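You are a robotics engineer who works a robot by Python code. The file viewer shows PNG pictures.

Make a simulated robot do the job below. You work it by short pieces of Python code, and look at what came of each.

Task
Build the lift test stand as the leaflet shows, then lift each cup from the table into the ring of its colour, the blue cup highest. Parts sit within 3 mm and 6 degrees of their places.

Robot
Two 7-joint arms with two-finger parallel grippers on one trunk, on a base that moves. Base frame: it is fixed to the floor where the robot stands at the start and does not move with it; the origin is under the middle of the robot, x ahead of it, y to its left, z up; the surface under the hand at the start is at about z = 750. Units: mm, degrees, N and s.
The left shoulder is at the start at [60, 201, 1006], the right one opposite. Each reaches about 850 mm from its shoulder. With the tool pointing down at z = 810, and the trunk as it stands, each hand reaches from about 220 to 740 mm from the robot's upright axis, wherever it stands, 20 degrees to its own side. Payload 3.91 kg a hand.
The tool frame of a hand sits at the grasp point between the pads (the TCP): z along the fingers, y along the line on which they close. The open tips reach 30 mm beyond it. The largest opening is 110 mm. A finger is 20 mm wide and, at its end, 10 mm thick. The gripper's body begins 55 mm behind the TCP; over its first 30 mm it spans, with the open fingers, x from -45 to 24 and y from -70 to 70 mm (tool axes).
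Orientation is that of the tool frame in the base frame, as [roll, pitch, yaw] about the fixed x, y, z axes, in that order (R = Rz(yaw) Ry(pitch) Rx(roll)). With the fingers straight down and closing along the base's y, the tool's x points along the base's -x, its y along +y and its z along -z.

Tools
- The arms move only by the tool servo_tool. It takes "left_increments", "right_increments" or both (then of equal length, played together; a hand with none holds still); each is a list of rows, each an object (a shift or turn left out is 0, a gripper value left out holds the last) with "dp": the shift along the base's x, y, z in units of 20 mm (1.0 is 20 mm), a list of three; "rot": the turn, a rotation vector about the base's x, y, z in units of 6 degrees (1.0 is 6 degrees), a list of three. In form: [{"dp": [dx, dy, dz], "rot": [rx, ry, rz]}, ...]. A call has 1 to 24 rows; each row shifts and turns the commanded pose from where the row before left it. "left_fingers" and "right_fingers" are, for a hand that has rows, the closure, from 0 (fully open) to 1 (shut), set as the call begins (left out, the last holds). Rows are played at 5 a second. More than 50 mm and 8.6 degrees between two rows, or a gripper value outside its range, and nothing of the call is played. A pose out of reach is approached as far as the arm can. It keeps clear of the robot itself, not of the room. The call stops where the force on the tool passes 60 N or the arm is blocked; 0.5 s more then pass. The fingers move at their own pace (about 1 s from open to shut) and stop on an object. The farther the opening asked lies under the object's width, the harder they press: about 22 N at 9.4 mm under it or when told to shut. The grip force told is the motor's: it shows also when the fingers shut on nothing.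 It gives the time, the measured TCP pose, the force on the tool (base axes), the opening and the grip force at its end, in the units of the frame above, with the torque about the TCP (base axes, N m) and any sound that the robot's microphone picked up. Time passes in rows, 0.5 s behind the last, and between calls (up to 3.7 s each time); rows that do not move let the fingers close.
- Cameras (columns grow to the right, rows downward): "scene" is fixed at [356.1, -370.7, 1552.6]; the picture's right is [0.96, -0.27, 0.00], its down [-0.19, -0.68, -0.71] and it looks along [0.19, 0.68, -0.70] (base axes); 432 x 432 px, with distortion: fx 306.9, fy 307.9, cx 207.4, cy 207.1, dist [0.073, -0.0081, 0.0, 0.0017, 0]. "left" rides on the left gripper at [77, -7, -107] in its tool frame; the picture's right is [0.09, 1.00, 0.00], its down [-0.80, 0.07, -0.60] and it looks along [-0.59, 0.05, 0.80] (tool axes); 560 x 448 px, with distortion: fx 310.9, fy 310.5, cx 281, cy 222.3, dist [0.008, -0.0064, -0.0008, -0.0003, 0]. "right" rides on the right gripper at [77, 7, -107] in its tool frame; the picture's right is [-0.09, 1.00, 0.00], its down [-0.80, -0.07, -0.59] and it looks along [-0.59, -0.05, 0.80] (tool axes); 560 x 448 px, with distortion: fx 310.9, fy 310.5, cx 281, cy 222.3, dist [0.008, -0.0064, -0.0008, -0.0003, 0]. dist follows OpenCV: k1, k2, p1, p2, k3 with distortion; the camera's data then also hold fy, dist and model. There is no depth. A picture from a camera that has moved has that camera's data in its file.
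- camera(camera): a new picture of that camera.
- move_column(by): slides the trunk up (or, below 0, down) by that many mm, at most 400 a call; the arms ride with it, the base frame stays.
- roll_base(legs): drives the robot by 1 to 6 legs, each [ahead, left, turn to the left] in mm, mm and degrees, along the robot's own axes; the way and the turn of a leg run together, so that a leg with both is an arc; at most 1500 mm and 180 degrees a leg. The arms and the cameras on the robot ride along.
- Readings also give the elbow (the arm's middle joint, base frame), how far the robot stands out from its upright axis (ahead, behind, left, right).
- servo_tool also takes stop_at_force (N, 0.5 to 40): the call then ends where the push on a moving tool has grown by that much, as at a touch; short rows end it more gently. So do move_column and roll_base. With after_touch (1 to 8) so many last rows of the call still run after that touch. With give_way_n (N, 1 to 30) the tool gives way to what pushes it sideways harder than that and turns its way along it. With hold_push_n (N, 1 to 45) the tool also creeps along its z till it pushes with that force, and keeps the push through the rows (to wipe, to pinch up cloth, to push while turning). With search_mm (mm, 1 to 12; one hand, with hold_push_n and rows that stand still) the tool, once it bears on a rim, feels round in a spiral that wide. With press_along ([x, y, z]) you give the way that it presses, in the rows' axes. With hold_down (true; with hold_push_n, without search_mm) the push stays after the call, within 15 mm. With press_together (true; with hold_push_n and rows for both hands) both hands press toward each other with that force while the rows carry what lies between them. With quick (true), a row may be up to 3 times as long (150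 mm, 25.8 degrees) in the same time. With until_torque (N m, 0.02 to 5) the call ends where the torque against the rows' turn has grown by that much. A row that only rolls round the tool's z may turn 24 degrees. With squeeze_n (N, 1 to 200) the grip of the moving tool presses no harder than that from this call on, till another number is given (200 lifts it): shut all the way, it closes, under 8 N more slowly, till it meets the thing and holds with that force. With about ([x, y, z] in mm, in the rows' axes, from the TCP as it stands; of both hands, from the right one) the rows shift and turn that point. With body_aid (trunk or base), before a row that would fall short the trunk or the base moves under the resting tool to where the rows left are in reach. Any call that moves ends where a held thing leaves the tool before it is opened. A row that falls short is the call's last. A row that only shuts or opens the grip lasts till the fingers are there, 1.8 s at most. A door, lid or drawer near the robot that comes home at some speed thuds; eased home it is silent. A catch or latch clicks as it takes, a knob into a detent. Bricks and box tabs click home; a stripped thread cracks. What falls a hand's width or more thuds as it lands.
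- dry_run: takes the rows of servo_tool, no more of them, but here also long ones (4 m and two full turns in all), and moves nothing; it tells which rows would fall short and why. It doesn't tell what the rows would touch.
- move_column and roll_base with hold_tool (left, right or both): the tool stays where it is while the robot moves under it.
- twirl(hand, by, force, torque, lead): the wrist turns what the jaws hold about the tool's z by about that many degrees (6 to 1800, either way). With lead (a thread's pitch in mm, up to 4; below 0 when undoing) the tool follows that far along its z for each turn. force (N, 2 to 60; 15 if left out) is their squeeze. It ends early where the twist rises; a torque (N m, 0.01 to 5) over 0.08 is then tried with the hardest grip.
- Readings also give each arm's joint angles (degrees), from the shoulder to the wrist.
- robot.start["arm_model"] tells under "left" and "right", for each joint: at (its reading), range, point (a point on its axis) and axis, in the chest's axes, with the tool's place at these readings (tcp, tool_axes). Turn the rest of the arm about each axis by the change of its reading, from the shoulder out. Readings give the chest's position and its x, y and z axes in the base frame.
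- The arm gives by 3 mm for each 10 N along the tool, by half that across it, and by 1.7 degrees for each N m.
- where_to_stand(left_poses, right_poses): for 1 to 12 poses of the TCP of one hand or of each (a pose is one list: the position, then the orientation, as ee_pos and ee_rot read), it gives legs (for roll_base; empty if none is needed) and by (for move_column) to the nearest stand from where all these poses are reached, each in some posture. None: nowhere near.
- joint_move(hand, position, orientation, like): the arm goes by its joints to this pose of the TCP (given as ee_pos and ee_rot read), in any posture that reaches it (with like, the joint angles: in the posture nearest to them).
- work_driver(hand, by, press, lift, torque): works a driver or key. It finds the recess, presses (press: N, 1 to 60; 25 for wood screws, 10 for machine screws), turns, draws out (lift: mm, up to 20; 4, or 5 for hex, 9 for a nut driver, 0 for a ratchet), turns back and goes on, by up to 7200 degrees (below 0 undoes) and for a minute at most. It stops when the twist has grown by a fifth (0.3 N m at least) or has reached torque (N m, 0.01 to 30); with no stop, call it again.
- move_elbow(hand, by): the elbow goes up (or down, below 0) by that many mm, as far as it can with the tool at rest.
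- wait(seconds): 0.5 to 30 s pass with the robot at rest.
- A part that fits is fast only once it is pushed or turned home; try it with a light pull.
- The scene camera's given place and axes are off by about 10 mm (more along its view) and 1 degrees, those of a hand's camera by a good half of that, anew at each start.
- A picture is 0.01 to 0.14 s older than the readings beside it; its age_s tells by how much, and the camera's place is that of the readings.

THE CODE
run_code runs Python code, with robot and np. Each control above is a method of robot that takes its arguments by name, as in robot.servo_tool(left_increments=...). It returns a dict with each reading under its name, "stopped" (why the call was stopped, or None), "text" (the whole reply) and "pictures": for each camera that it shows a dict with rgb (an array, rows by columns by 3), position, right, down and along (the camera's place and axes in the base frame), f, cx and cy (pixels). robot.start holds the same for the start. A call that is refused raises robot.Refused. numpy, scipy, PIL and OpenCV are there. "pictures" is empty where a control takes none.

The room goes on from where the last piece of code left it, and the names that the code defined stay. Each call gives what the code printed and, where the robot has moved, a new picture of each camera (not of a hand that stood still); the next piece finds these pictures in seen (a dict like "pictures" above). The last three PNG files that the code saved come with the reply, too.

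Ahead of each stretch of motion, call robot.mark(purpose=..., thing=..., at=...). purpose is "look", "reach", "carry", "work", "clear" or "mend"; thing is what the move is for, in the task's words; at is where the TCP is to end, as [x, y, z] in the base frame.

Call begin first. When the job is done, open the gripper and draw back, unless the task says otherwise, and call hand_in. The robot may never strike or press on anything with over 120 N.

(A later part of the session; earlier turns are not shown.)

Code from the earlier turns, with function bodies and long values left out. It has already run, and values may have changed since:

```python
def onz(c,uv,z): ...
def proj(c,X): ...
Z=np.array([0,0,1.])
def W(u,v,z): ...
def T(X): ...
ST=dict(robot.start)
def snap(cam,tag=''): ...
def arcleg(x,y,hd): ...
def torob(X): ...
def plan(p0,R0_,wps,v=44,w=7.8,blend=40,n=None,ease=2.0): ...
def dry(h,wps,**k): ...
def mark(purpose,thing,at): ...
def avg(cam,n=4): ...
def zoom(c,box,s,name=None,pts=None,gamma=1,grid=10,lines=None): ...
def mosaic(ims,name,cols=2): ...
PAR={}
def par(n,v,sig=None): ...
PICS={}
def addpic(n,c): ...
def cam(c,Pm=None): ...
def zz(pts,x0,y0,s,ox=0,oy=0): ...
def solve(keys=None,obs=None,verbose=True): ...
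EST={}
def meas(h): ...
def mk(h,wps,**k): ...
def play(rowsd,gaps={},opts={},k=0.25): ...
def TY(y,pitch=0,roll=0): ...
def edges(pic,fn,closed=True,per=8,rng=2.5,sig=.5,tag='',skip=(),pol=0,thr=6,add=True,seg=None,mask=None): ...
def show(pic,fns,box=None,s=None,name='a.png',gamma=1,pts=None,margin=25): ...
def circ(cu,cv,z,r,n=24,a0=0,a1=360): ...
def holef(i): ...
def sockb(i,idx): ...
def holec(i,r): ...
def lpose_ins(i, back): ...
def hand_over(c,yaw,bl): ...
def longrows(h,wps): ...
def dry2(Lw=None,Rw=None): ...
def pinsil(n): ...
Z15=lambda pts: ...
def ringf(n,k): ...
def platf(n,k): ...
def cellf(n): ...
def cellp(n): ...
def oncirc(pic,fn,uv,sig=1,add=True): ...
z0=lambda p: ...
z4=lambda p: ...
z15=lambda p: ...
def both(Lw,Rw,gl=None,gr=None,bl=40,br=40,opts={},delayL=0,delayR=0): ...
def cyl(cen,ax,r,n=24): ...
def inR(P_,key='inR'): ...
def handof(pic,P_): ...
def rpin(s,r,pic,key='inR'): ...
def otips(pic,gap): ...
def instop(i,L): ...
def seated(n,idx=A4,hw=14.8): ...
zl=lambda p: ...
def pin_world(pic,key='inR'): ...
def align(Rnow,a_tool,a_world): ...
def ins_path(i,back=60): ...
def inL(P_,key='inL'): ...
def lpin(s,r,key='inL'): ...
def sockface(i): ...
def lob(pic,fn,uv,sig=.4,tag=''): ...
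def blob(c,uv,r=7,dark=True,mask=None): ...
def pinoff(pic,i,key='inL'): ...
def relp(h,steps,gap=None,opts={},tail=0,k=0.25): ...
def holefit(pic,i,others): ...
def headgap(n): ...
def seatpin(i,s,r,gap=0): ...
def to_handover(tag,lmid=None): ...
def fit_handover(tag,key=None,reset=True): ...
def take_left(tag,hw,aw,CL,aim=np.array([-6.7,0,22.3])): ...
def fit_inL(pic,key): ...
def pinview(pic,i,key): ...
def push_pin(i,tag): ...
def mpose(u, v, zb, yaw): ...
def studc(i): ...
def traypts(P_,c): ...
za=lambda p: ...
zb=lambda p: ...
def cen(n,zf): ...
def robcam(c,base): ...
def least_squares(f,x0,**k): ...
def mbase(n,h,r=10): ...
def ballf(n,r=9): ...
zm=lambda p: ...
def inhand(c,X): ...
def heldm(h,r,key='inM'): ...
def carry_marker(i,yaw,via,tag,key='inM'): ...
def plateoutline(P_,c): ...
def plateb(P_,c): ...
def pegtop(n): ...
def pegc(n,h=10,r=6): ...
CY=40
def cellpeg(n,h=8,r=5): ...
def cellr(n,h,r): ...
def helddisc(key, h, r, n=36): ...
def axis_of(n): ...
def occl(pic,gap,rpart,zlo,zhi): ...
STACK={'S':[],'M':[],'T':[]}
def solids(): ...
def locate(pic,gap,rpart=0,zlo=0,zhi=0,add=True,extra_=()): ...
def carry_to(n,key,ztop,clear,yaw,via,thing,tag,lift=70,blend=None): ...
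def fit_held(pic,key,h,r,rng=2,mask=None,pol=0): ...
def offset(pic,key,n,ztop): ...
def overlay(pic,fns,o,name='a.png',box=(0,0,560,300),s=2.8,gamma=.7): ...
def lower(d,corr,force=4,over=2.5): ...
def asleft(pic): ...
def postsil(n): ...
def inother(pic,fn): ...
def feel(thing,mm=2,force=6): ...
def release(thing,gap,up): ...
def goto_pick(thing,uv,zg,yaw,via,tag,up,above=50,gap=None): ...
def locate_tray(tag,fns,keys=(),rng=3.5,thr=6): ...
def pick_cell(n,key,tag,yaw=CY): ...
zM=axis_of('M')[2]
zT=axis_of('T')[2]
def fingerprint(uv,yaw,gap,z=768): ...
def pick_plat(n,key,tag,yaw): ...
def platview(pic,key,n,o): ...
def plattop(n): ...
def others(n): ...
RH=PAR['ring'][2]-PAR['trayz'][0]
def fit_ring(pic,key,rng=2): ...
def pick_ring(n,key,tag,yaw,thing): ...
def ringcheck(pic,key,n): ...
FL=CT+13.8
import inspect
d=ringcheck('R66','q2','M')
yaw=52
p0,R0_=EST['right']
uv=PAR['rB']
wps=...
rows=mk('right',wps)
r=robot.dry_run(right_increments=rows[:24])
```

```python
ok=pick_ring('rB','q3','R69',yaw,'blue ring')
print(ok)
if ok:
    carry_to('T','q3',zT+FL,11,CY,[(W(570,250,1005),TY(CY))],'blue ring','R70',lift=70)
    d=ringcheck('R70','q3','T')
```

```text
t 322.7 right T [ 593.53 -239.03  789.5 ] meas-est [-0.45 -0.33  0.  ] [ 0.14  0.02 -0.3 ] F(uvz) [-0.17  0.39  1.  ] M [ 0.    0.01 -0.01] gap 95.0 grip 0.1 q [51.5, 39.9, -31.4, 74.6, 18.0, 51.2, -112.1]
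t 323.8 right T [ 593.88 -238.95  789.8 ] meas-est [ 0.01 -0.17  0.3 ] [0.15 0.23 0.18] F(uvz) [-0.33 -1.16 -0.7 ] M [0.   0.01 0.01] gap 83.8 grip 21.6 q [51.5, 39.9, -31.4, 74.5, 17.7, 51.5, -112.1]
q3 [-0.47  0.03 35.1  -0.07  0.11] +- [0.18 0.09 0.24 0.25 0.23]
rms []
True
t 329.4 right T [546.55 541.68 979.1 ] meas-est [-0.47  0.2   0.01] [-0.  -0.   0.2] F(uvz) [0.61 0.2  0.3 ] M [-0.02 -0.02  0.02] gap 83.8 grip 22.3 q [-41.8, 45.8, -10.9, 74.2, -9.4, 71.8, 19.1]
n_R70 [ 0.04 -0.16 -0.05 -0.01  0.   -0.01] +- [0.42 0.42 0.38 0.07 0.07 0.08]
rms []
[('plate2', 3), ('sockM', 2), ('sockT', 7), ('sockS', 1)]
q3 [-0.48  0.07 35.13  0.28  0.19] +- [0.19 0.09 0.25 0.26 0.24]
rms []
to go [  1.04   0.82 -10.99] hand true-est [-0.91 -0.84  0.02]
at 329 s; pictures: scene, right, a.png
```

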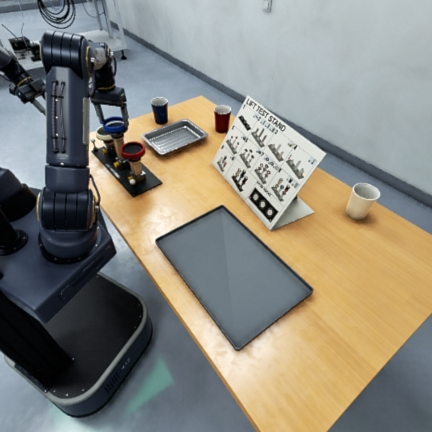

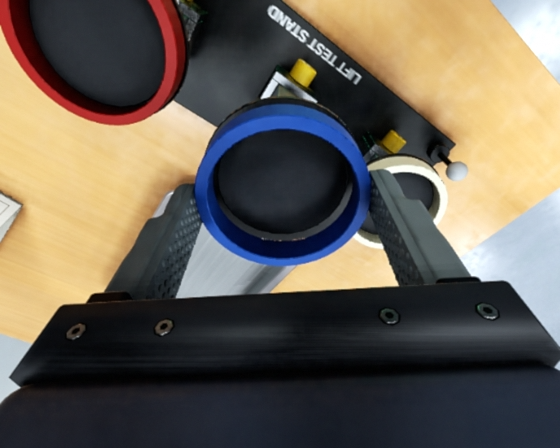

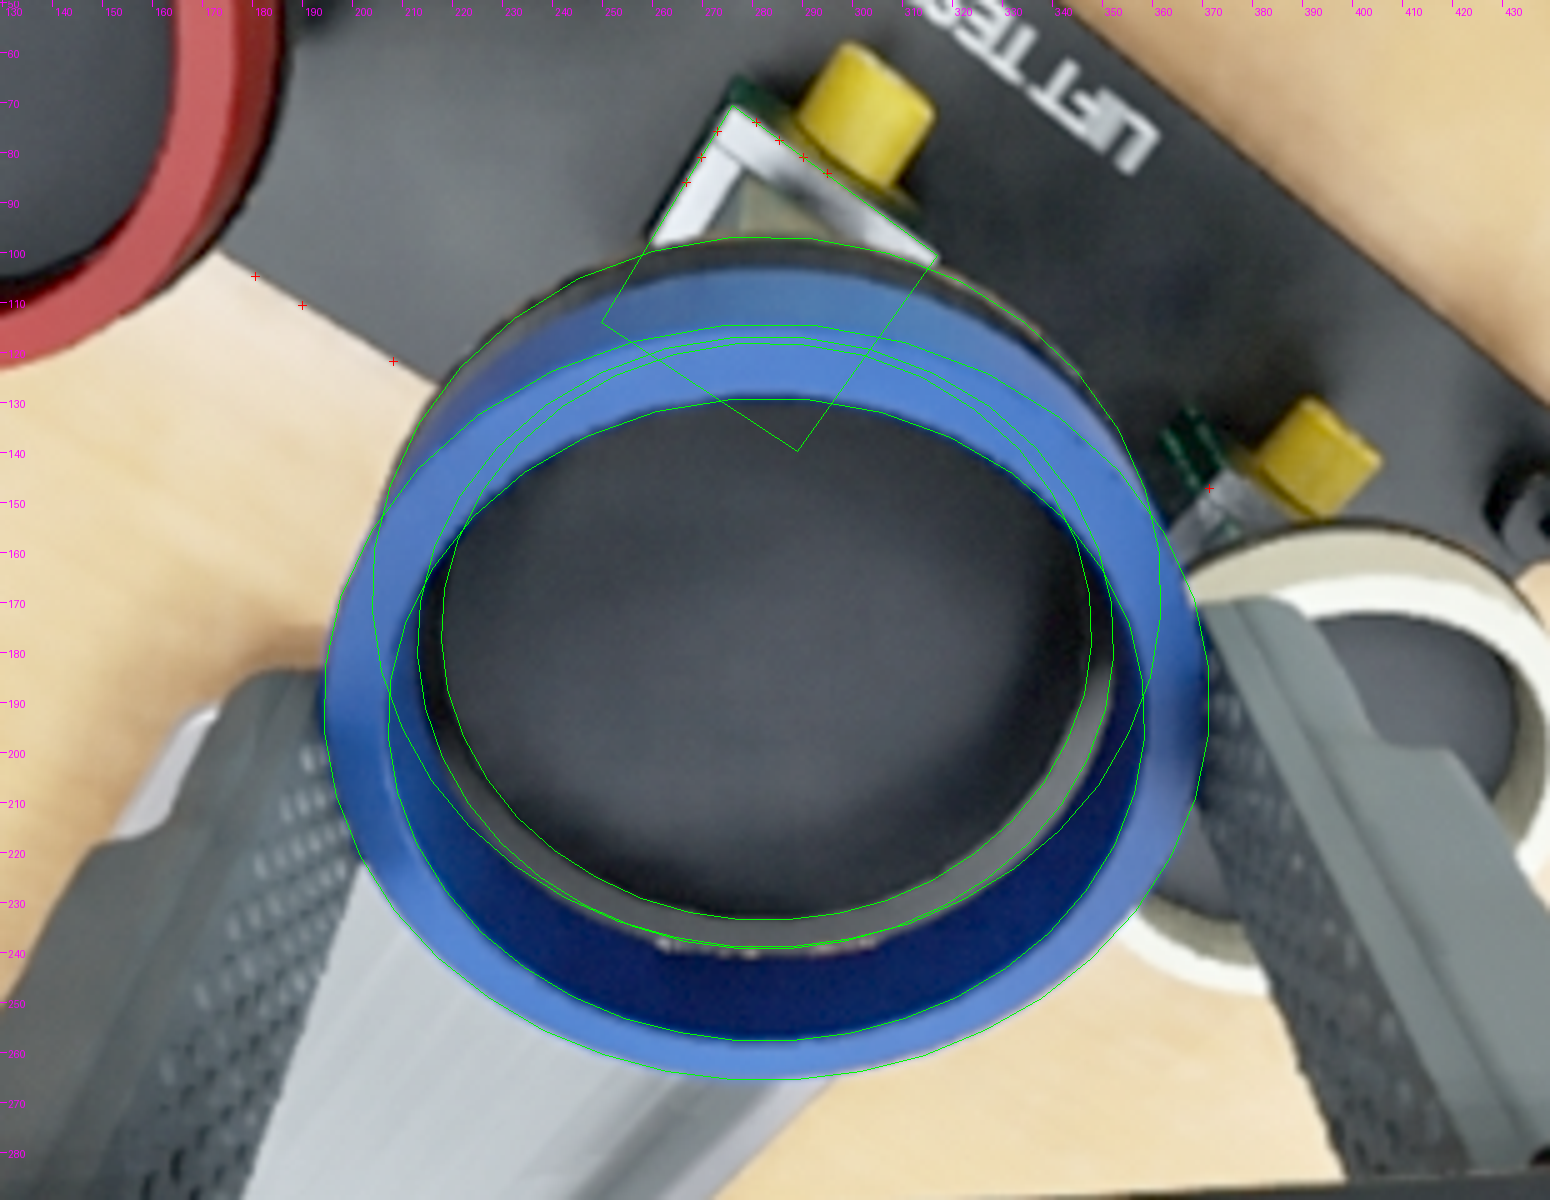

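```python
mark('carry','blue ring',EST['right'][0]+W(*d)); print(lower(d,(0.7,0.45),force=4,over=2))
addpic('R71',snap('right')); d=ringcheck('R71','q3','T')
```

```text
["stopped in row 7 (right hand): the force on the tool changed by as much as was asked; the commanded pose now lies on the row's line, as far along as the tool got"]
STOP stopped in row 7 (right hand): the force on the tool changed by as much as was asked; the commanded pose now lies on the row's line, as far along as the tool got
t 331.4 right T [546.36 543.14 968.8 ] meas-est [-1.25  1.16  2.7 ] [-0.06  0.08  0.15] F(uvz) [ 0.08 -0.35  0.4 ] M [-0.02 -0.02  0.03] gap 83.8 grip 22.0 q [-41.5, 46.6, -10.9, 74.9, -9.4, 70.4, 19.2]
went down 10.3 of 11.0
0.6897097975399902
n_R71 [ 0.67 -0.3  -0.03 -0.02 -0.03 -0.01] +- [0.42 0.42 0.37 0.07 0.07 0.07]
rms []
[('plate2', 3), ('sockM', 2), ('sockT', 7), ('sockS', 2)]
q3 [-0.53  0.08 35.17  0.27  0.21] +- [0.19 0.09 0.25 0.26 0.24]
rms []
to go [ 0.31 -0.06 -0.47] hand true-est [ 0.35 -1.57 -0.17]
at 331 s; pictures: scene, right, a.png
```

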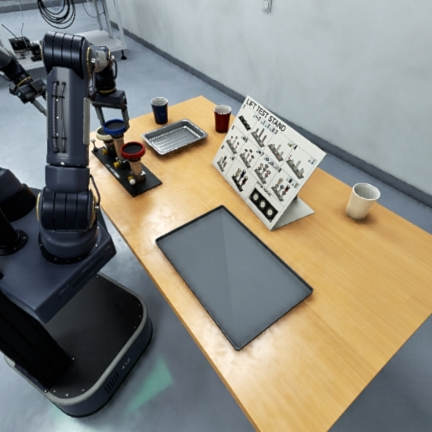

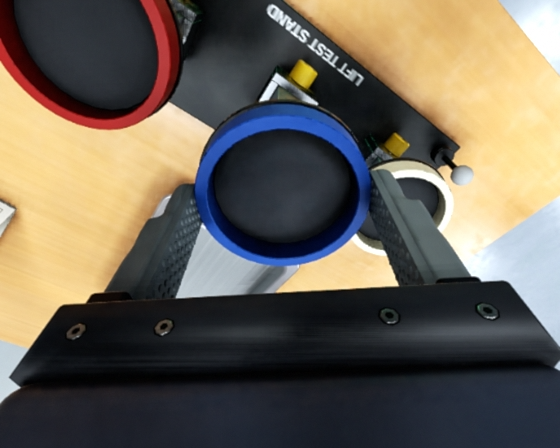

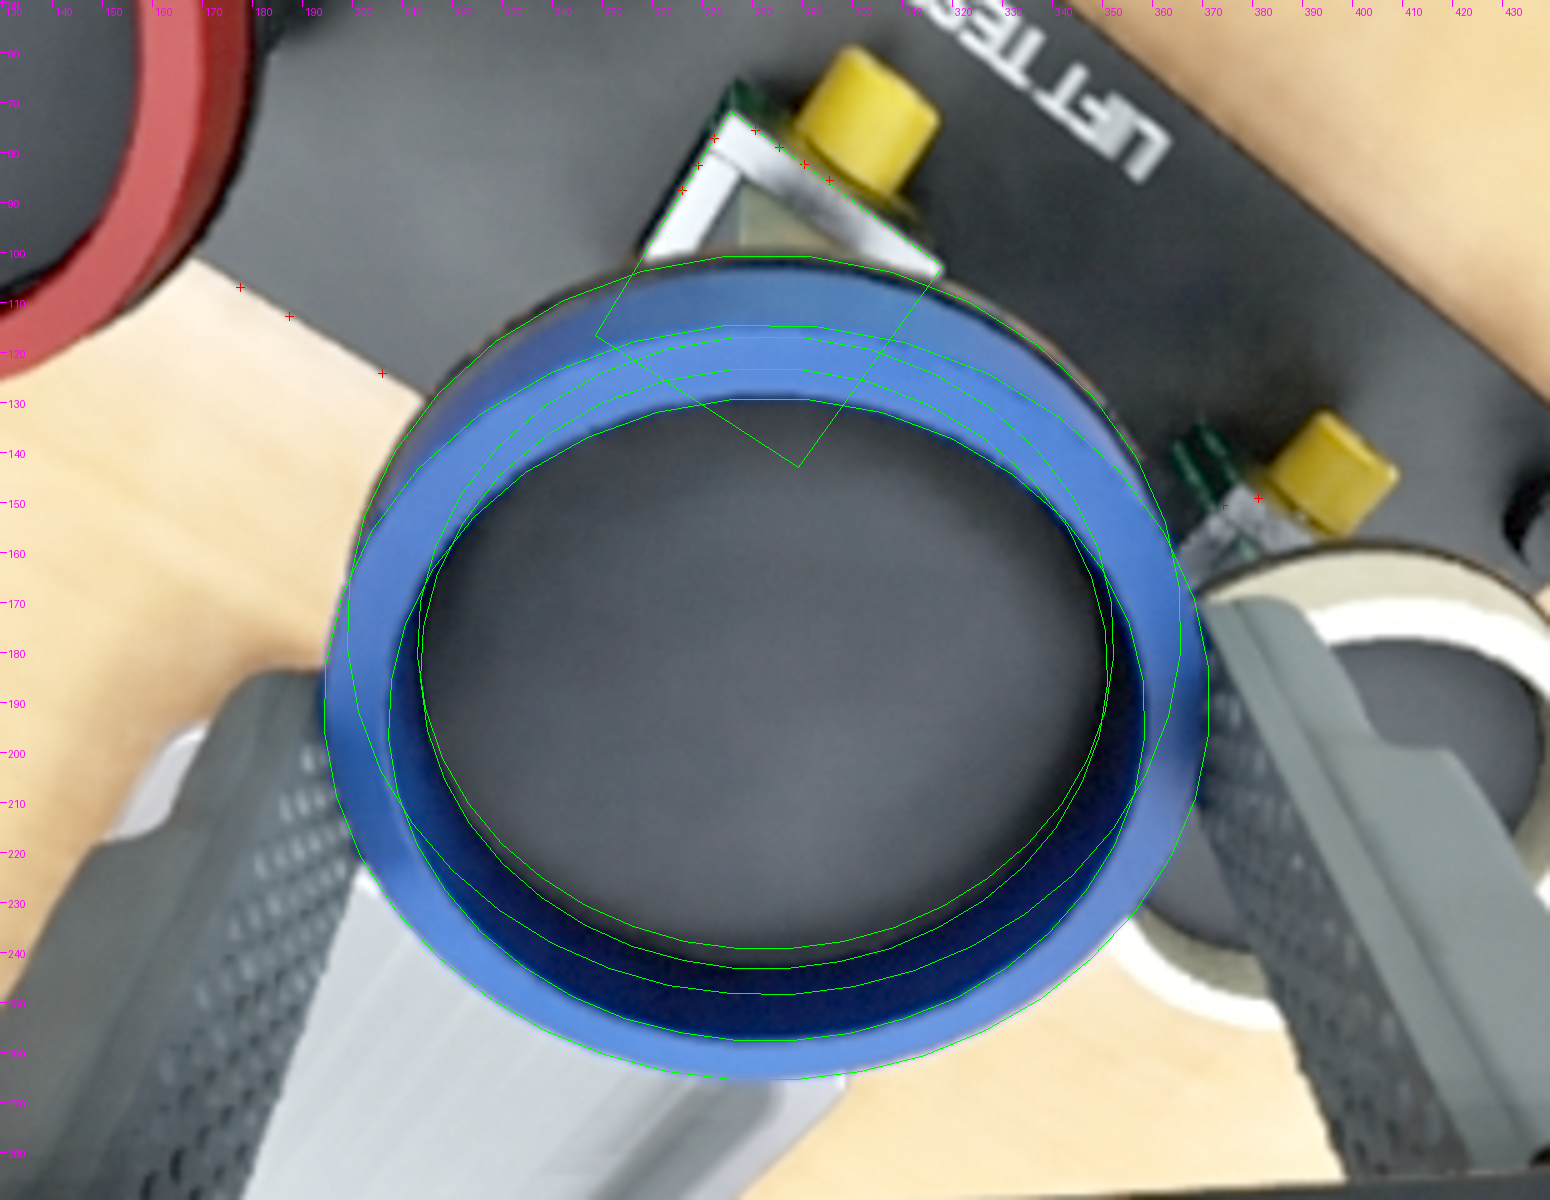

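```python
release('blue ring',95,55); STACK['T'].append((zT+FL,zT+FL+RH,43))
addpic('R72',snap('right')); addpic('L31',snap('left'))
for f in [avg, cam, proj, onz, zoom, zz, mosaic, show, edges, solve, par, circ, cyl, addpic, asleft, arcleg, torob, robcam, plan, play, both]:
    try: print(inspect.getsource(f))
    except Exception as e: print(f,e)
```

```text
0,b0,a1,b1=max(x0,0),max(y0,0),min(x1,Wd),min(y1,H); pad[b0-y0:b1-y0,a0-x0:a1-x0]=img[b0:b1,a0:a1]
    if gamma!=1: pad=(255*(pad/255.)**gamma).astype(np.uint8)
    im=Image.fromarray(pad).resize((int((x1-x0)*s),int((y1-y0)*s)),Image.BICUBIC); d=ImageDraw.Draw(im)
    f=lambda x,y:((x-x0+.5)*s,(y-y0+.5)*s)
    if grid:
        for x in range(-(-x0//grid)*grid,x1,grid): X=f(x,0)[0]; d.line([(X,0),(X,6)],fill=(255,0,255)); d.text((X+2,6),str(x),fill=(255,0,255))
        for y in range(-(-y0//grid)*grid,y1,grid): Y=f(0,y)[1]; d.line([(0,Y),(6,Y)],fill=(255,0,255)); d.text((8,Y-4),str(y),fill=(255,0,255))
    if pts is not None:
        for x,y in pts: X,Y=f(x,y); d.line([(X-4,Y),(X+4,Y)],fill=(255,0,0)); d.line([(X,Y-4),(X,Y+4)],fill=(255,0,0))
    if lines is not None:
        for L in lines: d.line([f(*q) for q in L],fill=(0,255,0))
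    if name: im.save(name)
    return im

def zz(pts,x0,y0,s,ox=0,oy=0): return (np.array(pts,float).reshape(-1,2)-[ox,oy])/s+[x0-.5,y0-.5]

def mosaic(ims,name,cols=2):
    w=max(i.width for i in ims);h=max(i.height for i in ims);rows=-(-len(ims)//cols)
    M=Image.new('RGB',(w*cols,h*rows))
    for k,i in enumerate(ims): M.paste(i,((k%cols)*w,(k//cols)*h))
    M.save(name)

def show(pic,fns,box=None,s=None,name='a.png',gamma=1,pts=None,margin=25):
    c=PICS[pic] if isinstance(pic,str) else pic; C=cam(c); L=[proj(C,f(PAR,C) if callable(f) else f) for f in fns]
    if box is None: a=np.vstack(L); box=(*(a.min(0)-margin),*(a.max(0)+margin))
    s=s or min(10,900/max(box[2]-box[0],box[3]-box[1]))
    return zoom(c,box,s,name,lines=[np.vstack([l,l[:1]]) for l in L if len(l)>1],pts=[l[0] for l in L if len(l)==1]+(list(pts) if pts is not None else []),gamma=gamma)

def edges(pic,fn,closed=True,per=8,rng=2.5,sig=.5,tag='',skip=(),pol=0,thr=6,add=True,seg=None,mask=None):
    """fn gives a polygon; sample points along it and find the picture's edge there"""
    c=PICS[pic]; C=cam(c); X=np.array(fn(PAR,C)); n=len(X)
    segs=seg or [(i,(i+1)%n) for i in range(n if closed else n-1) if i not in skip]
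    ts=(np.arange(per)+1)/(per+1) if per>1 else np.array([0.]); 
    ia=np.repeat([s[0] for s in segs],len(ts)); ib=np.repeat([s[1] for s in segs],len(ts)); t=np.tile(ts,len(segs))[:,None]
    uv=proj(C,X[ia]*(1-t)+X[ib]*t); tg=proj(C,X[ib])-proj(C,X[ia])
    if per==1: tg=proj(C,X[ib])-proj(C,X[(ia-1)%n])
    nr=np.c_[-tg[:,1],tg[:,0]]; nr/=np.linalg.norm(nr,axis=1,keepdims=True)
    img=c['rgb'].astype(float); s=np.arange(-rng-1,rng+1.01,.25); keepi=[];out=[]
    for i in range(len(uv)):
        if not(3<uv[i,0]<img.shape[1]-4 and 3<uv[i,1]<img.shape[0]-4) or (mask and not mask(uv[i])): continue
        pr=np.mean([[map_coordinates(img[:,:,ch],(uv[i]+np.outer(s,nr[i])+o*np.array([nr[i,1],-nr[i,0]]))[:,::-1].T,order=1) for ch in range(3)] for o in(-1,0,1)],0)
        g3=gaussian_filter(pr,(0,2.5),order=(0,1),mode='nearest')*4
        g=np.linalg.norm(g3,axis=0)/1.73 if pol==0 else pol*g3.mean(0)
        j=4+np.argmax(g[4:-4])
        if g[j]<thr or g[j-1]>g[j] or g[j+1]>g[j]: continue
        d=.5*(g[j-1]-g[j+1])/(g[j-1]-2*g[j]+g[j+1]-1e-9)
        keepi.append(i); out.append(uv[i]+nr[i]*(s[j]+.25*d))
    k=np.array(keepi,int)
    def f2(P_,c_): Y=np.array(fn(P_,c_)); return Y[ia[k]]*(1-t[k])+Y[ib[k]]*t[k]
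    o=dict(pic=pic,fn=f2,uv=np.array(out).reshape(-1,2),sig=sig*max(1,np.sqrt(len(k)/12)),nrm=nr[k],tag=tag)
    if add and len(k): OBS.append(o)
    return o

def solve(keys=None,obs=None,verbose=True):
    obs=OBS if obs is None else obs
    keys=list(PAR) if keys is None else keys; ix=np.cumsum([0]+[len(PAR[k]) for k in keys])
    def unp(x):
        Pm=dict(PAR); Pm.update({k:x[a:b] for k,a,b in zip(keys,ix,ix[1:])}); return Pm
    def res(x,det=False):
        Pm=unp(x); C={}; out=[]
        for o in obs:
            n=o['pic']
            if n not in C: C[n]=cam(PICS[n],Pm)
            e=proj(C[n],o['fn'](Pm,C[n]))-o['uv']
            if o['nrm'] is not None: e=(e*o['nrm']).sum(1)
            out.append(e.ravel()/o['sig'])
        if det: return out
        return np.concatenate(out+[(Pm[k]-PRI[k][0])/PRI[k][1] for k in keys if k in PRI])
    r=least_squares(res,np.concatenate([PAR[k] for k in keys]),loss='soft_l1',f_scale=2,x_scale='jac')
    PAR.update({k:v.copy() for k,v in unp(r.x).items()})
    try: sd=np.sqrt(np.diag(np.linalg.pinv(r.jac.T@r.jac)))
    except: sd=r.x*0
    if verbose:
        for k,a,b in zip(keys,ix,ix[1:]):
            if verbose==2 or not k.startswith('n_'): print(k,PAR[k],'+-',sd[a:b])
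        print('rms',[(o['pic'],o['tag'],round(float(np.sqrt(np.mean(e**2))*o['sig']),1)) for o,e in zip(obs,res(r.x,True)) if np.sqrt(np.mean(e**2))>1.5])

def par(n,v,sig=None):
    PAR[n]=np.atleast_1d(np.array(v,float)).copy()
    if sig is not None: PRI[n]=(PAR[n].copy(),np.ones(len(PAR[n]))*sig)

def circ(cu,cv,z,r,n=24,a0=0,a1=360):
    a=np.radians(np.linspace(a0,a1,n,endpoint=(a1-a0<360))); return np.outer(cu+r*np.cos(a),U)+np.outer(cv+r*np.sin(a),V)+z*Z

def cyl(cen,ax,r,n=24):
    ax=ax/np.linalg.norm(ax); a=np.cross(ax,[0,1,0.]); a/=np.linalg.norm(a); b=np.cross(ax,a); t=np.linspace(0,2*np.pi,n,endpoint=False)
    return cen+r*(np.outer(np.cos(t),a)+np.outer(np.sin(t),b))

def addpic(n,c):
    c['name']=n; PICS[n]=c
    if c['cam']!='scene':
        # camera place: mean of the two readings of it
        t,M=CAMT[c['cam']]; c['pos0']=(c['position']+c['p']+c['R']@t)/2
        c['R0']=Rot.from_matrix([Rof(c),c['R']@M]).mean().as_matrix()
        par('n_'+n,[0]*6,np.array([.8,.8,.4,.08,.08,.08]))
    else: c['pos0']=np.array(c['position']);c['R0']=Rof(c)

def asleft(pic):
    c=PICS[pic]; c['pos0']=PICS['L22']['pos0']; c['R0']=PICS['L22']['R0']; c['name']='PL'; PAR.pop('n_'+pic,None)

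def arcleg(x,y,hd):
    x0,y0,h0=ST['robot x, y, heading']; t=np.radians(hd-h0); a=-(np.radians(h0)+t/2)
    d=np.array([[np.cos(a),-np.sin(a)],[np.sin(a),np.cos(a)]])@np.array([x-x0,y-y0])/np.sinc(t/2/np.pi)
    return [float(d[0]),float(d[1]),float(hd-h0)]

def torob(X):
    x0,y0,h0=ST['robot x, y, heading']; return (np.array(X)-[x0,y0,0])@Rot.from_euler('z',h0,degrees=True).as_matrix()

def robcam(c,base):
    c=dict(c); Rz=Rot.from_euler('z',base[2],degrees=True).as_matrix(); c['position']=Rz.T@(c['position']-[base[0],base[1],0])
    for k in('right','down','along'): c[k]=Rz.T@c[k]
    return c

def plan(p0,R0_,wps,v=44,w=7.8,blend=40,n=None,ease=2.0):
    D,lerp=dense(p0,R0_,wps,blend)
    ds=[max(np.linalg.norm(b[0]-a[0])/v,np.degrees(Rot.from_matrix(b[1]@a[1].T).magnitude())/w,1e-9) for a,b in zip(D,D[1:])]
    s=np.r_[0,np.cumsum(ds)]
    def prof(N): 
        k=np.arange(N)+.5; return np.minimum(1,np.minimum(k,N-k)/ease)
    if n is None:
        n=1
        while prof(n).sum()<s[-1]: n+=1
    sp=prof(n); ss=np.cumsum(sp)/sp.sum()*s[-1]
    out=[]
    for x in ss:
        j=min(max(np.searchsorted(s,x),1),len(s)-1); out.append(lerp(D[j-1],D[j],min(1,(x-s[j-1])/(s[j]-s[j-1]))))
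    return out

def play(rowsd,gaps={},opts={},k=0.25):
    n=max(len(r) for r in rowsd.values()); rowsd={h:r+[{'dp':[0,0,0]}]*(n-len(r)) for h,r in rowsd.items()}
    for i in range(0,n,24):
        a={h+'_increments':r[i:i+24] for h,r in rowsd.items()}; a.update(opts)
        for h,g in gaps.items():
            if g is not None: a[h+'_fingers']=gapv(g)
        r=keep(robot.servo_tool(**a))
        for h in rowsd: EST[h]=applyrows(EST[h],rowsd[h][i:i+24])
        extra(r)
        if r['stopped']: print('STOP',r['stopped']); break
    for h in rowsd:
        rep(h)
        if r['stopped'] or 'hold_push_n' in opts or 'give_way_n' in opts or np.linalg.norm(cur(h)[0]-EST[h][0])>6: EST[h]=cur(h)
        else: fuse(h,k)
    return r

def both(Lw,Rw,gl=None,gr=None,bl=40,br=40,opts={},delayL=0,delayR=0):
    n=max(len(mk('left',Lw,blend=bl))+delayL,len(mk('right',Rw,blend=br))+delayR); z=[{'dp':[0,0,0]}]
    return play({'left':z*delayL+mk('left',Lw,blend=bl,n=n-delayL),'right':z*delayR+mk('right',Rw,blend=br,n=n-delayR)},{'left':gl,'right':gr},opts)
at 332 s; pictures: scene, right
```

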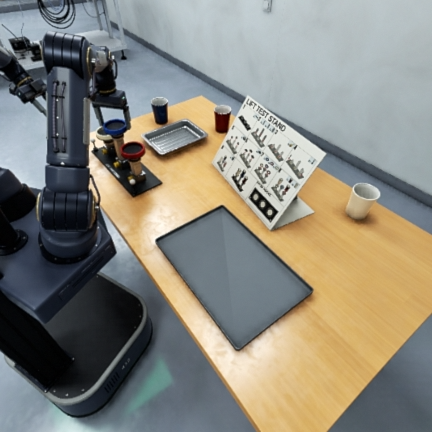

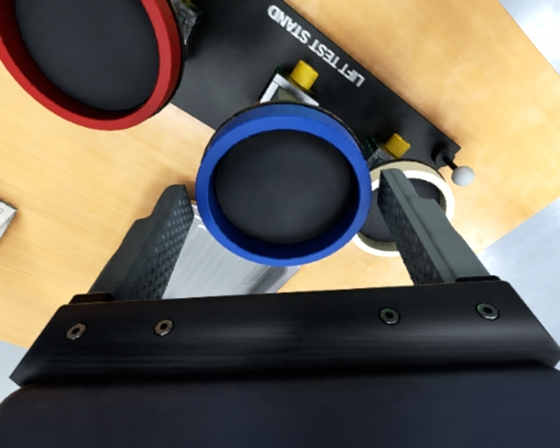

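```python
print([k for k in PICS if k[0] in 'SL'])
print({k:PAR[k] for k in PAR if 'scene' in k or k.startswith('c')})
s=avg('scene',8) 
addpic('S9',s)
ims=[zoom(s,b,11,None) for b in [(135,85,185,135),(198,92,248,142),(338,175,388,225)]]
mosaic(ims,'a.png',3)
zoom(PICS['L31'],(0,0,560,448),2,'b.png');
```

```text
(c, box, s, name=None, pts=None, gamma=1, grid=10, lines=None)
['L0', 'L1', 'S0', 'S1', 'S2', 'L3', 'L4', 'L5', 'L6', 'L7', 'L8', 'L9', 'L10', 'L11', 'L12', 'L13', 'L14', 'Lh2', 'Lh2b', 'L15', 'L16', 'L17', 'Lh3', 'Lh3b', 'L18', 'L19', 'L20', 'L21', 'L22', 'L23', 'L24', 'L25', 'L26', 'L27', 'L28', 'L29', 'L30', 'L31']
{'he_scene': array([ 6.18, 13.34, 10.34, -0.27,  0.35,  0.12]), 'c1': array([ 678.01, -123.7 ]), 'c2': array([ 676.66, -187.96]), 'c3': array([ 675.37, -253.89]), 'cell': array([ 23.64, 777.63, 784.5 ])}
at 332 s; pictures: a.png, b.png
```

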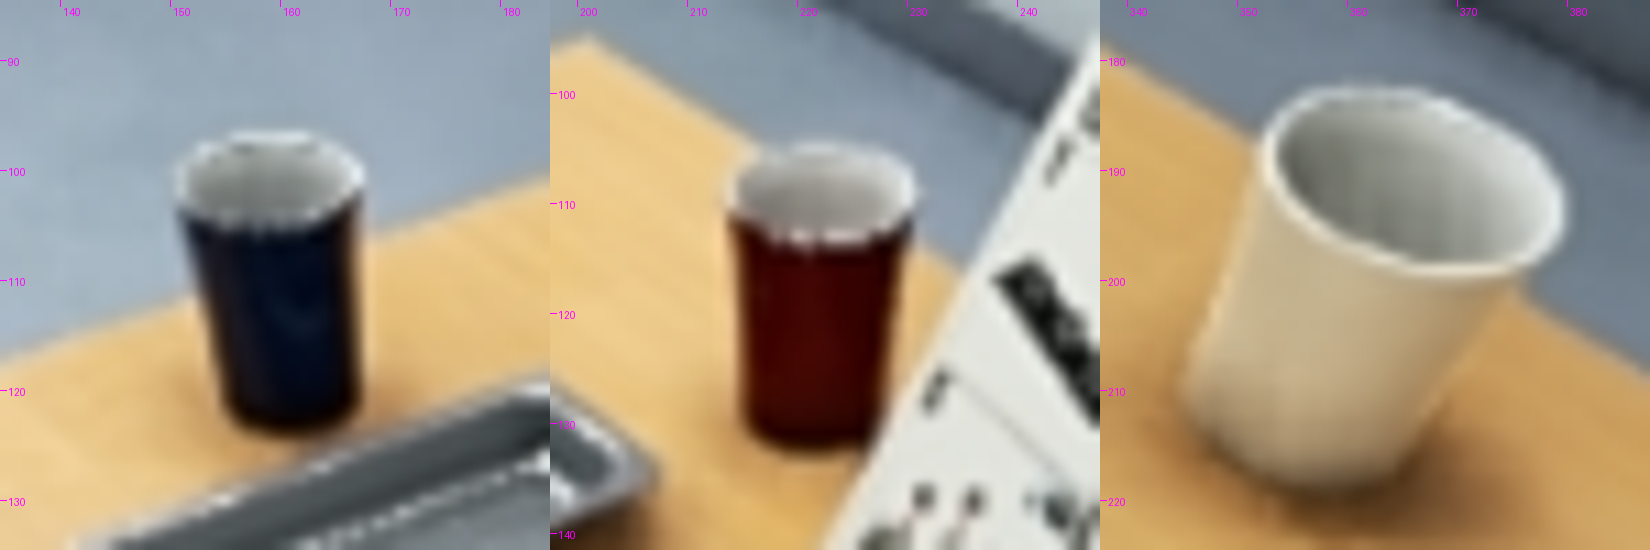

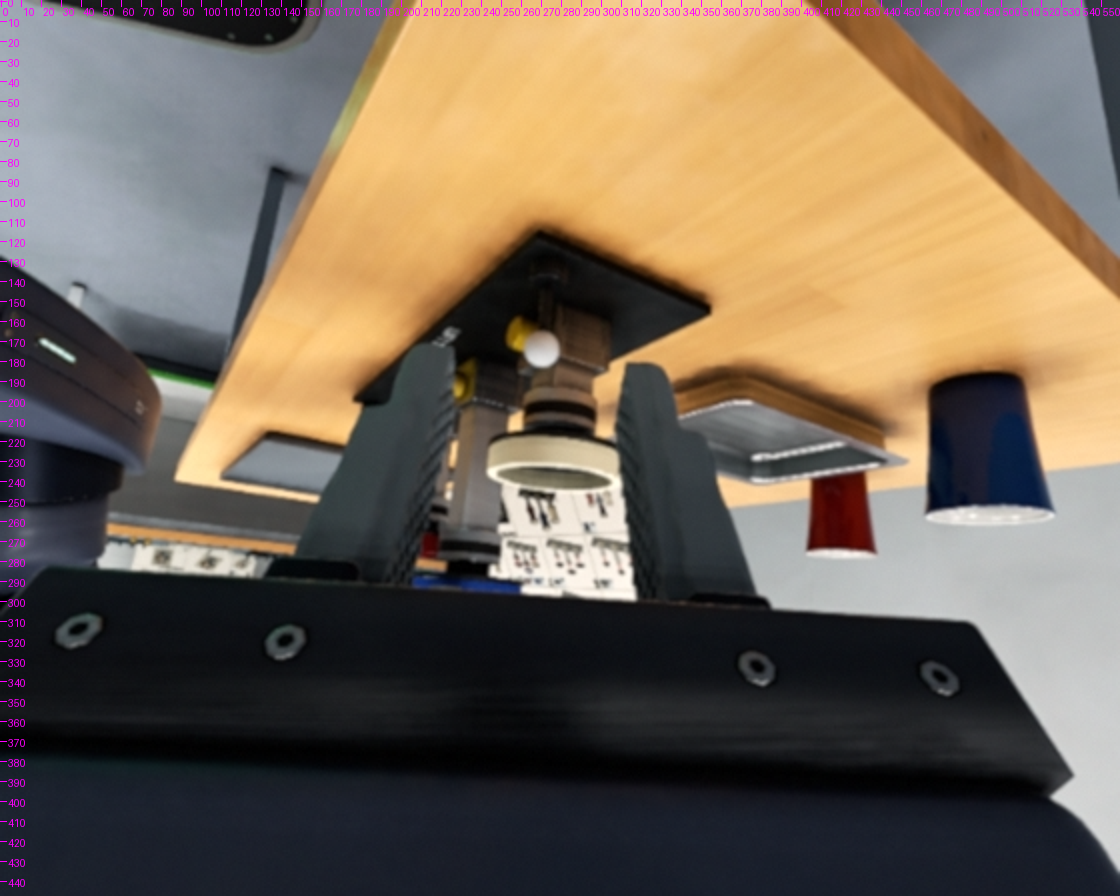

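```python
asleft('L31'); SC=cam(PICS['S9']); LC=cam(PICS['L31'])
ZT=751
for n,b in dict(blue=(161,120.5),red=(221.5,129.5),white=(356,212)).items(): print(n,T(onz(SC,np.array([b],float),ZT)[0]))
par('cup',[105,39,30])
for n,b in dict(uB=(161,120.5),uR=(221.5,129.5),uW=(356,212)).items(): par(n,T(onz(SC,np.array([b],float),ZT)[0])[:2])
def cuprim(n): return lambda P,C: circ(P[n][0],P[n][1],ZT+P['cup'][0],P['cup'][1],32)
def sil_angles(c0,c1,r0,r1,C):
    # cone silhouette
    o=C['position']; ax=(c1-c0); L=np.linalg.norm(ax); ax=ax/L; d=o-c0; dz=d@ax; dr=d-dz*ax; D=np.linalg.norm(dr); e1=dr/D; e2=np.cross(ax,e1)
    k=(r1-r0)/L; ca=np.clip((r0+k*dz)/D,-1,1); return e1,e2,np.arccos(ca)
def cupgeo(c0,c1,r0,r1,C):
    e1,e2,a=sil_angles(c0,c1,r0,r1,C); f=lambda c,r,t:c+r*(np.outer(np.cos(t),e1)+np.outer(np.sin(t),e2))
    base=f(c0,r0,np.linspace(-a*.8,a*.8,10)); t=np.linspace(.12,.88,8)[:,None]
    sides=[f(c0,r0,[s*a])*(1-t)+f(c1,r1,[s*a])*t for s in(-1,1)]
    return base,sides[0],sides[1]
def cuppart(n,k):
    def f(P,C):
        h,r1,r0=P['cup'][:3]; return cupgeo(W(P[n][0],P[n][1],ZT),W(P[n][0],P[n][1],ZT+h),r0,r1-P['lip'][0],C)[k]
    return f
par('lip',[1.5],1.0)
def cupfns(n): return [cuprim(n)]+[cuppart(n,k) for k in range(3)]
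def showcups(tags,name='a.png'):
    ims=[]
    for pic,n in tags:
        C=cam(PICS[pic]); L=[proj(C,f(PAR,C)) for f in cupfns(n)]; L[0]=np.vstack([L[0],L[0][:1]]); a=np.vstack(L); c=(a.min(0)+a.max(0))/2; w=np.ptp(a,axis=0).max()*.75
        ims.append(zoom(PICS[pic],tuple(int(x) for x in(*(c-w),*(c+w))),500/(2*w),None,lines=L))
    mosaic(ims,name,3)
showcups([('S9','uB'),('S9','uR'),('S9','uW'),('L31','uB'),('L31','uR')])
```

```text
blue [861.54 779.26 751.  ]
red [1052.25  533.42  751.  ]
white [1084.1  -180.14  751.  ]
at 332 s; pictures: a.png
```

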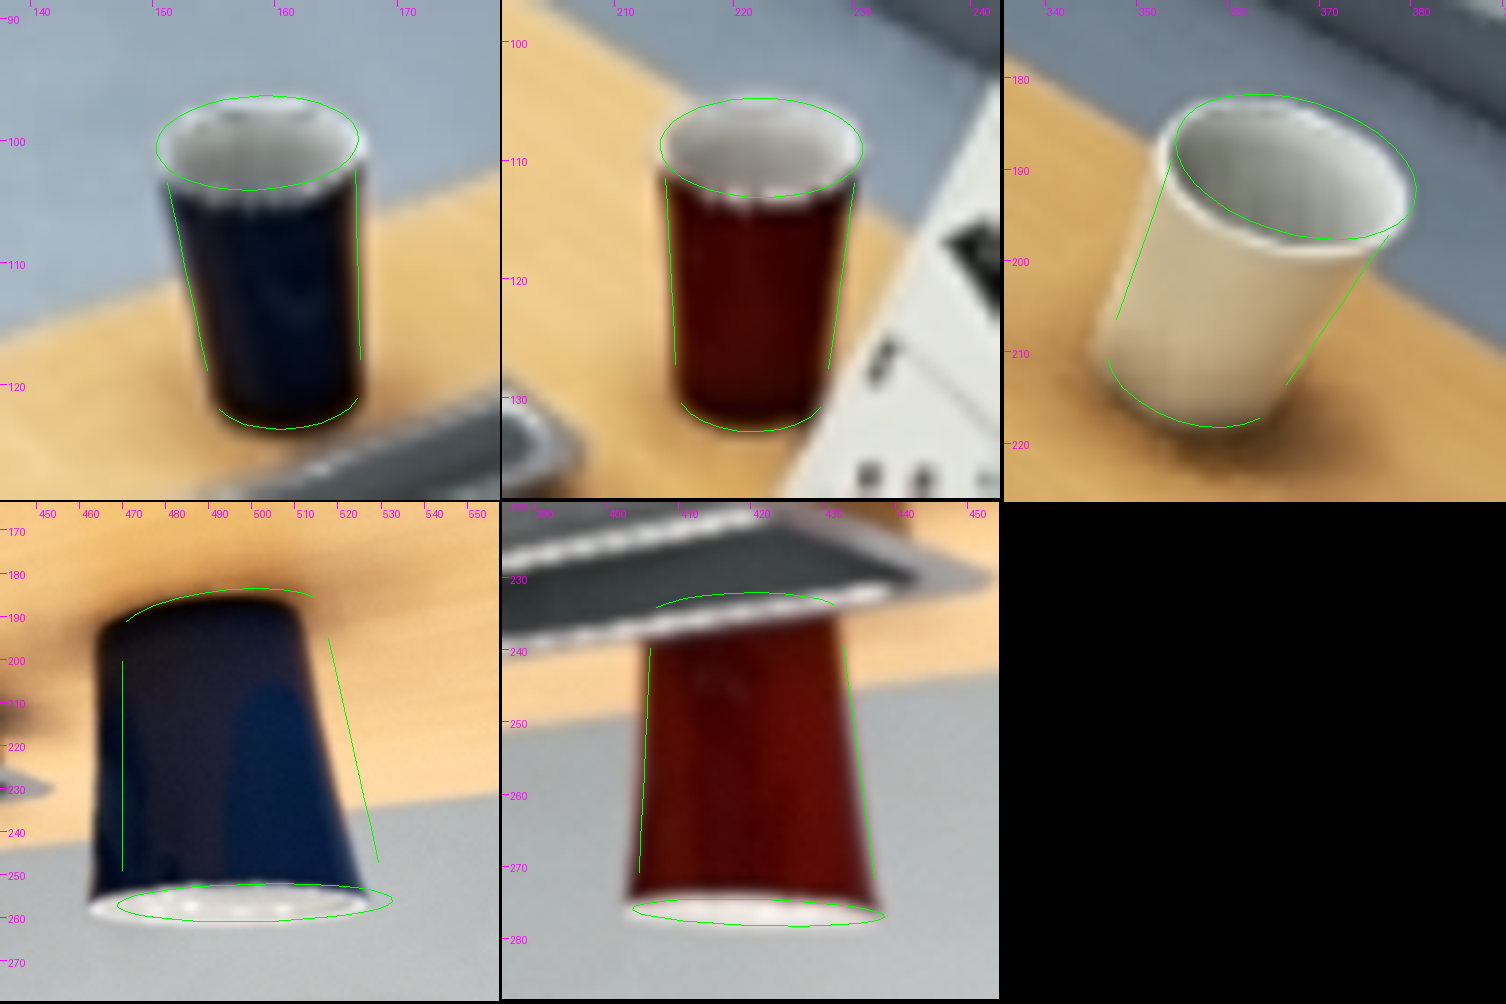

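```python
PAR['uB']+= [0,-7]; PAR['uW']+=[-3,2]
def cupobs(pic,n,parts=(0,1,2,3),rng=2.5,mask=None,thr=6):
    o=[edges(pic,cupfns(n)[k],closed=(k==0),per=1 if k==0 else 2,rng=rng,add=False,thr=thr,tag=n+str(k),mask=mask) for k in parts]
    return [a for a in o if len(a['uv'])]
for it in range(3):
    r_=3 if it==0 else 1.5
    CO=cupobs('S9','uB',(1,2,3),r_)+cupobs('S9','uR',(1,2,3),r_)+cupobs('S9','uW',(0,2,3),r_)+cupobs('L31','uB',rng=r_+1)+cupobs('L31','uR',(0,2,3),r_)
    solve(['cup','lip','uB','uR','uW'],CO,verbose=it==2)
showcups([('S9','uB'),('S9','uR'),('S9','uW'),('L31','uB'),('L31','uR')])
print(ST.keys()); print({k:v for k,v in ST.items() if k not in('text','pictures')})
```

```text
cup [105.12  38.68  30.23] +- [0.24 0.42 0.25]
lip [-0.09] +- [0.47]
uB [859.26 772.04] +- [0.4 0.2]
uR [1050.91  532.29] +- [0.43 0.31]
uW [1077.05 -179.52] +- [0.97 0.47]
rms []
dict_keys(['stopped', 'text', 'time_s', 'left_ee_pos', 'left_ee_rot', 'left_force', 'left_moment', 'left_finger_gap', 'left_grasp_force', 'left_joint angles', 'left_elbow', 'right_ee_pos', 'right_ee_rot', 'right_force', 'right_moment', 'right_finger_gap', 'right_grasp_force', 'right_joint angles', 'right_elbow', 'trunk travel left (down, up)', 'robot x, y, heading', 'stands out', 'chest position', 'chest axes', 'pictures', 'arm_model', "right joints allow a turn about the tool's z of", 'left_mean force', 'right_mean force', 'stopped in row 14 (right hand)', 'stopped in row 6 (right hand)', "left joints allow a turn about the tool's z of", 'stopped in row 4 (left hand)', 'the left tool went since the first touch', 'stopped in row 3 (left hand)', 'stopped in row 5 (left hand)', 'heard', 'stopped in row 8 (right hand)', 'stopped in row 9 (right hand)', 'stopped in row 4 (right hand)', 'the right tool went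 since the first touch', 'stopped in row 3 (right hand)', 'stopped in row 7 (right hand)'])
{'stopped': None, 'time_s': 332.1, 'left_ee_pos': [68.4, 954.5, 918.5], 'left_ee_rot': [-178.7, 39.1, 141.6], 'left_force': [-0.6, -0.1, -0.1], 'left_moment': [0.01, -0.03, 0.0], 'left_finger_gap': 40.3, 'left_grasp_force': 0.0, 'left_joint angles': [12.4, 39.6, -41.3, 74.0, 40.4, 88.4, -137.8], 'left_elbow': [-26.4, 767.1, 1233.7], 'right_ee_pos': [319.3, 700.8, 968.5], 'right_ee_rot': [-179.9, -0.2, -119.2], 'right_force': [-0.4, -0.2, 0.6], 'right_moment': [0.0, -0.01, 0.0], 'right_finger_gap': 95.0, 'right_grasp_force': 0.1, 'right_joint angles': [-41.5, 46.7, -10.9, 74.9, -9.4, 70.5, 19.1], 'right_elbow': [267.5, 407.2, 1277.6], 'trunk travel left (down, up)': [-450.0, 140.0], 'robot x, y, heading': [7.3, 337.1, 42.8], 'stands out': [533.0, 287.0, 600.0, 298.0], 'chest position': [2.7, 339.3, 1005.3], 'chest axes': [[0.734, 0.6792, -0.0022], [-0.6792, 0.734, -0.0013], [0.0007, 0.0024, 1.0]], 'arm_model': {'left': {'at': [17.43, -7.14, -4.87, 97.74, -19.29, 81.93, -20.83], 'range': [[-129.0, 129.0], [-84.0, 118.0], [-147.0, 147.0], [2.0, 152.0], [-164.0, 164.0], [-115.0, 115.0], [-172.0, 172.0]], 'point': [[58.9, 145.4, -150.7], [58.7, 200.4, 0.5], [46.5, 231.3, 96.3], [18.2, 303.3, 319.9], [110.6, 338.5, 306.1], [306.9, 413.2, 276.7], [307.0, 413.3, 206.7]], 'axis': [[-0.0012, 0.342, 0.9397], [-0.2992, 0.8965, -0.3267], [0.1199, -0.3043, -0.945], [-0.3785, 0.8659, -0.3269], [-0.9256, -0.3523, 0.1385], [-0.3557, 0.9346, 0.0003], [-0.0016, -0.0009, 1.0]], 'slides': [False, False, False, False, False, False, False], 'tcp': [307.3, 413.4, 71.7], 'tool_axes': [[-1.0, 0.0, -0.0016], [0.0, 1.0, 0.0009], [0.0016, 0.0009, -1.0]]}, 'right': {'at': [-40.31, 37.34, -6.16, 82.27, -13.22,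 72.68, 40.34], 'range': [[-129.0, 129.0], [-84.0, 118.0], [-147.0, 147.0], [2.0, 152.0], [-164.0, 164.0], [-115.0, 115.0], [-172.0, 172.0]], 'point': [[58.9, -147.0, -151.0], [58.7, -202.4, 0.1], [105.4, -192.7, 89.6], [214.6, -170.2, 298.3], [287.3, -108.5, 268.8], [441.9, 22.6, 206.1], [442.1, 22.6, 136.1]], 'axis': [[0.0012, 0.3438, -0.9391], [-0.6473, 0.716, 0.2613], [0.4613, 0.0951, 0.8821], [-0.5785, 0.7861, 0.2177], [0.7287, 0.6179, -0.2953], [-0.647, 0.7625, -0.0009], [0.0025, 0.0009, -1.0]], 'slides': [False, False, False, False, False, False, False], 'tcp': [442.4, 22.8, 1.1], 'tool_axes': [[-1.0, 0.0004, -0.0025], [0.0004, 1.0, 0.0009], [0.0025, 0.0009, -1.0]]}}, "right joints allow a turn about the tool's z of": [190.0, -210.0], 'left_mean force': [0.22, 0.48, 0.05], 'right_mean force': [-0.13, -0.03, 0.51], 'stopped in row 14 (right hand)': "the force on the tool changed by as much as was asked; the commanded pose now lies on the row's line, as far along as the tool got", 'stopped in row 6 (right hand)': "the force on the tool changed by as much as was asked; the commanded pose now lies on the row's line, as far along as the tool got", "left joints allow a turn about the tool's z of": [40.0, -320.0], 'stopped in row 4 (left hand)': "the force on the tool changed by as much as was asked; the commanded pose now lies on the row's line, as far along as the tool got", 'the left tool went since the first touch': [0.1, 0.4, 0.3], 'stopped in row 3 (left hand)': 'it sank and bears again, or is held from two sides; the commanded pose is now the measured one', 'stopped in row 5 (left hand)': "the force on the tool changed by as much as was asked; the commanded pose now lies on the row's line, as far along as the tool got", 'heard': 'snap', 'stopped in row 8 (right hand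)': "the force on the tool changed by as much as was asked; the commanded pose now lies on the row's line, as far along as the tool got", 'stopped in row 9 (right hand)': "the force on the tool changed by as much as was asked; the commanded pose now lies on the row's line, as far along as the tool got", 'stopped in row 4 (right hand)': "the force on the tool changed by as much as was asked; the commanded pose now lies on the row's line, as far along as the tool got", 'the right tool went since the first touch': [-0.6, 0.1, 0.0], 'stopped in row 3 (right hand)': "the force on the tool changed by as much as was asked; the commanded pose now lies on the row's line, as far along as the tool got", 'stopped in row 7 (right hand)': "the force on the tool changed by as much as was asked; the commanded pose now lies on the row's line, as far along as the tool got"}
at 332 s; pictures: a.png
```

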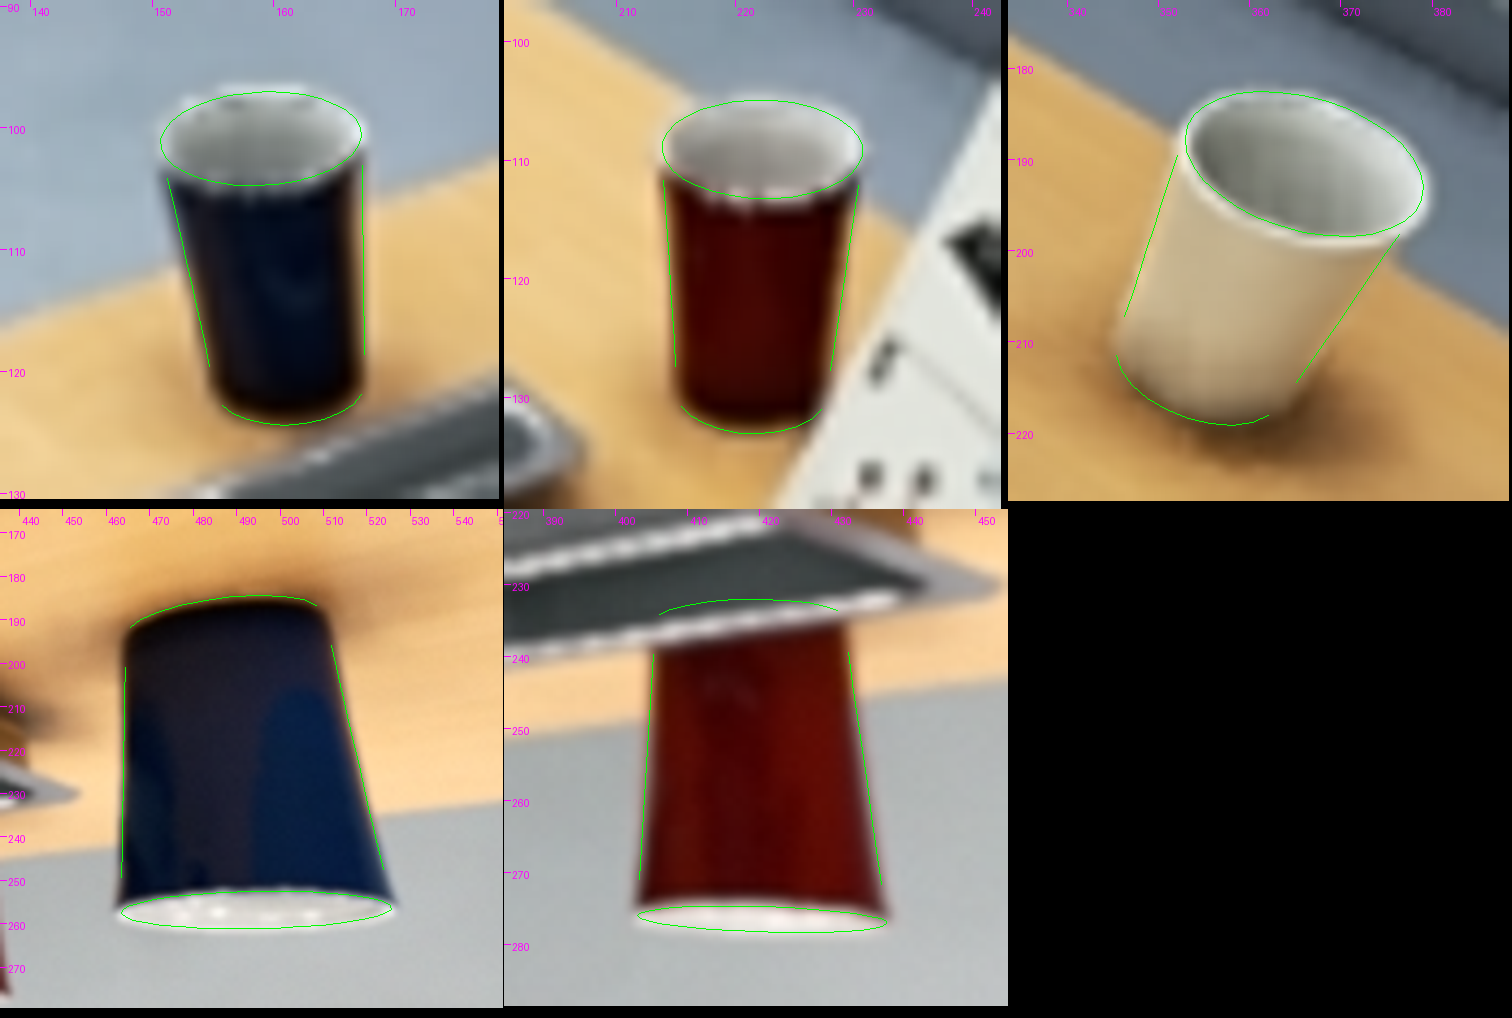

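```python
zoom(PICS['S9'],(0,150,200,432),4.5,'a.png',gamma=.5)
zoom(PICS['S9'],(200,80,340,245),7,'b.png')
zoom(PICS['S0'],(0,100,330,432),3.5,'c.png',gamma=.55)
r=robot.dry_run(right_increments=[{'dp':[0,0,1]}]); print({k:v for k,v in r.items() if k!='pictures'})
```

```text
{'stopped': None, 'text': 'every row is in reach', 'every row is in reach': ''}
at 332 s; pictures: scene, a.png, b.png, c.png
```

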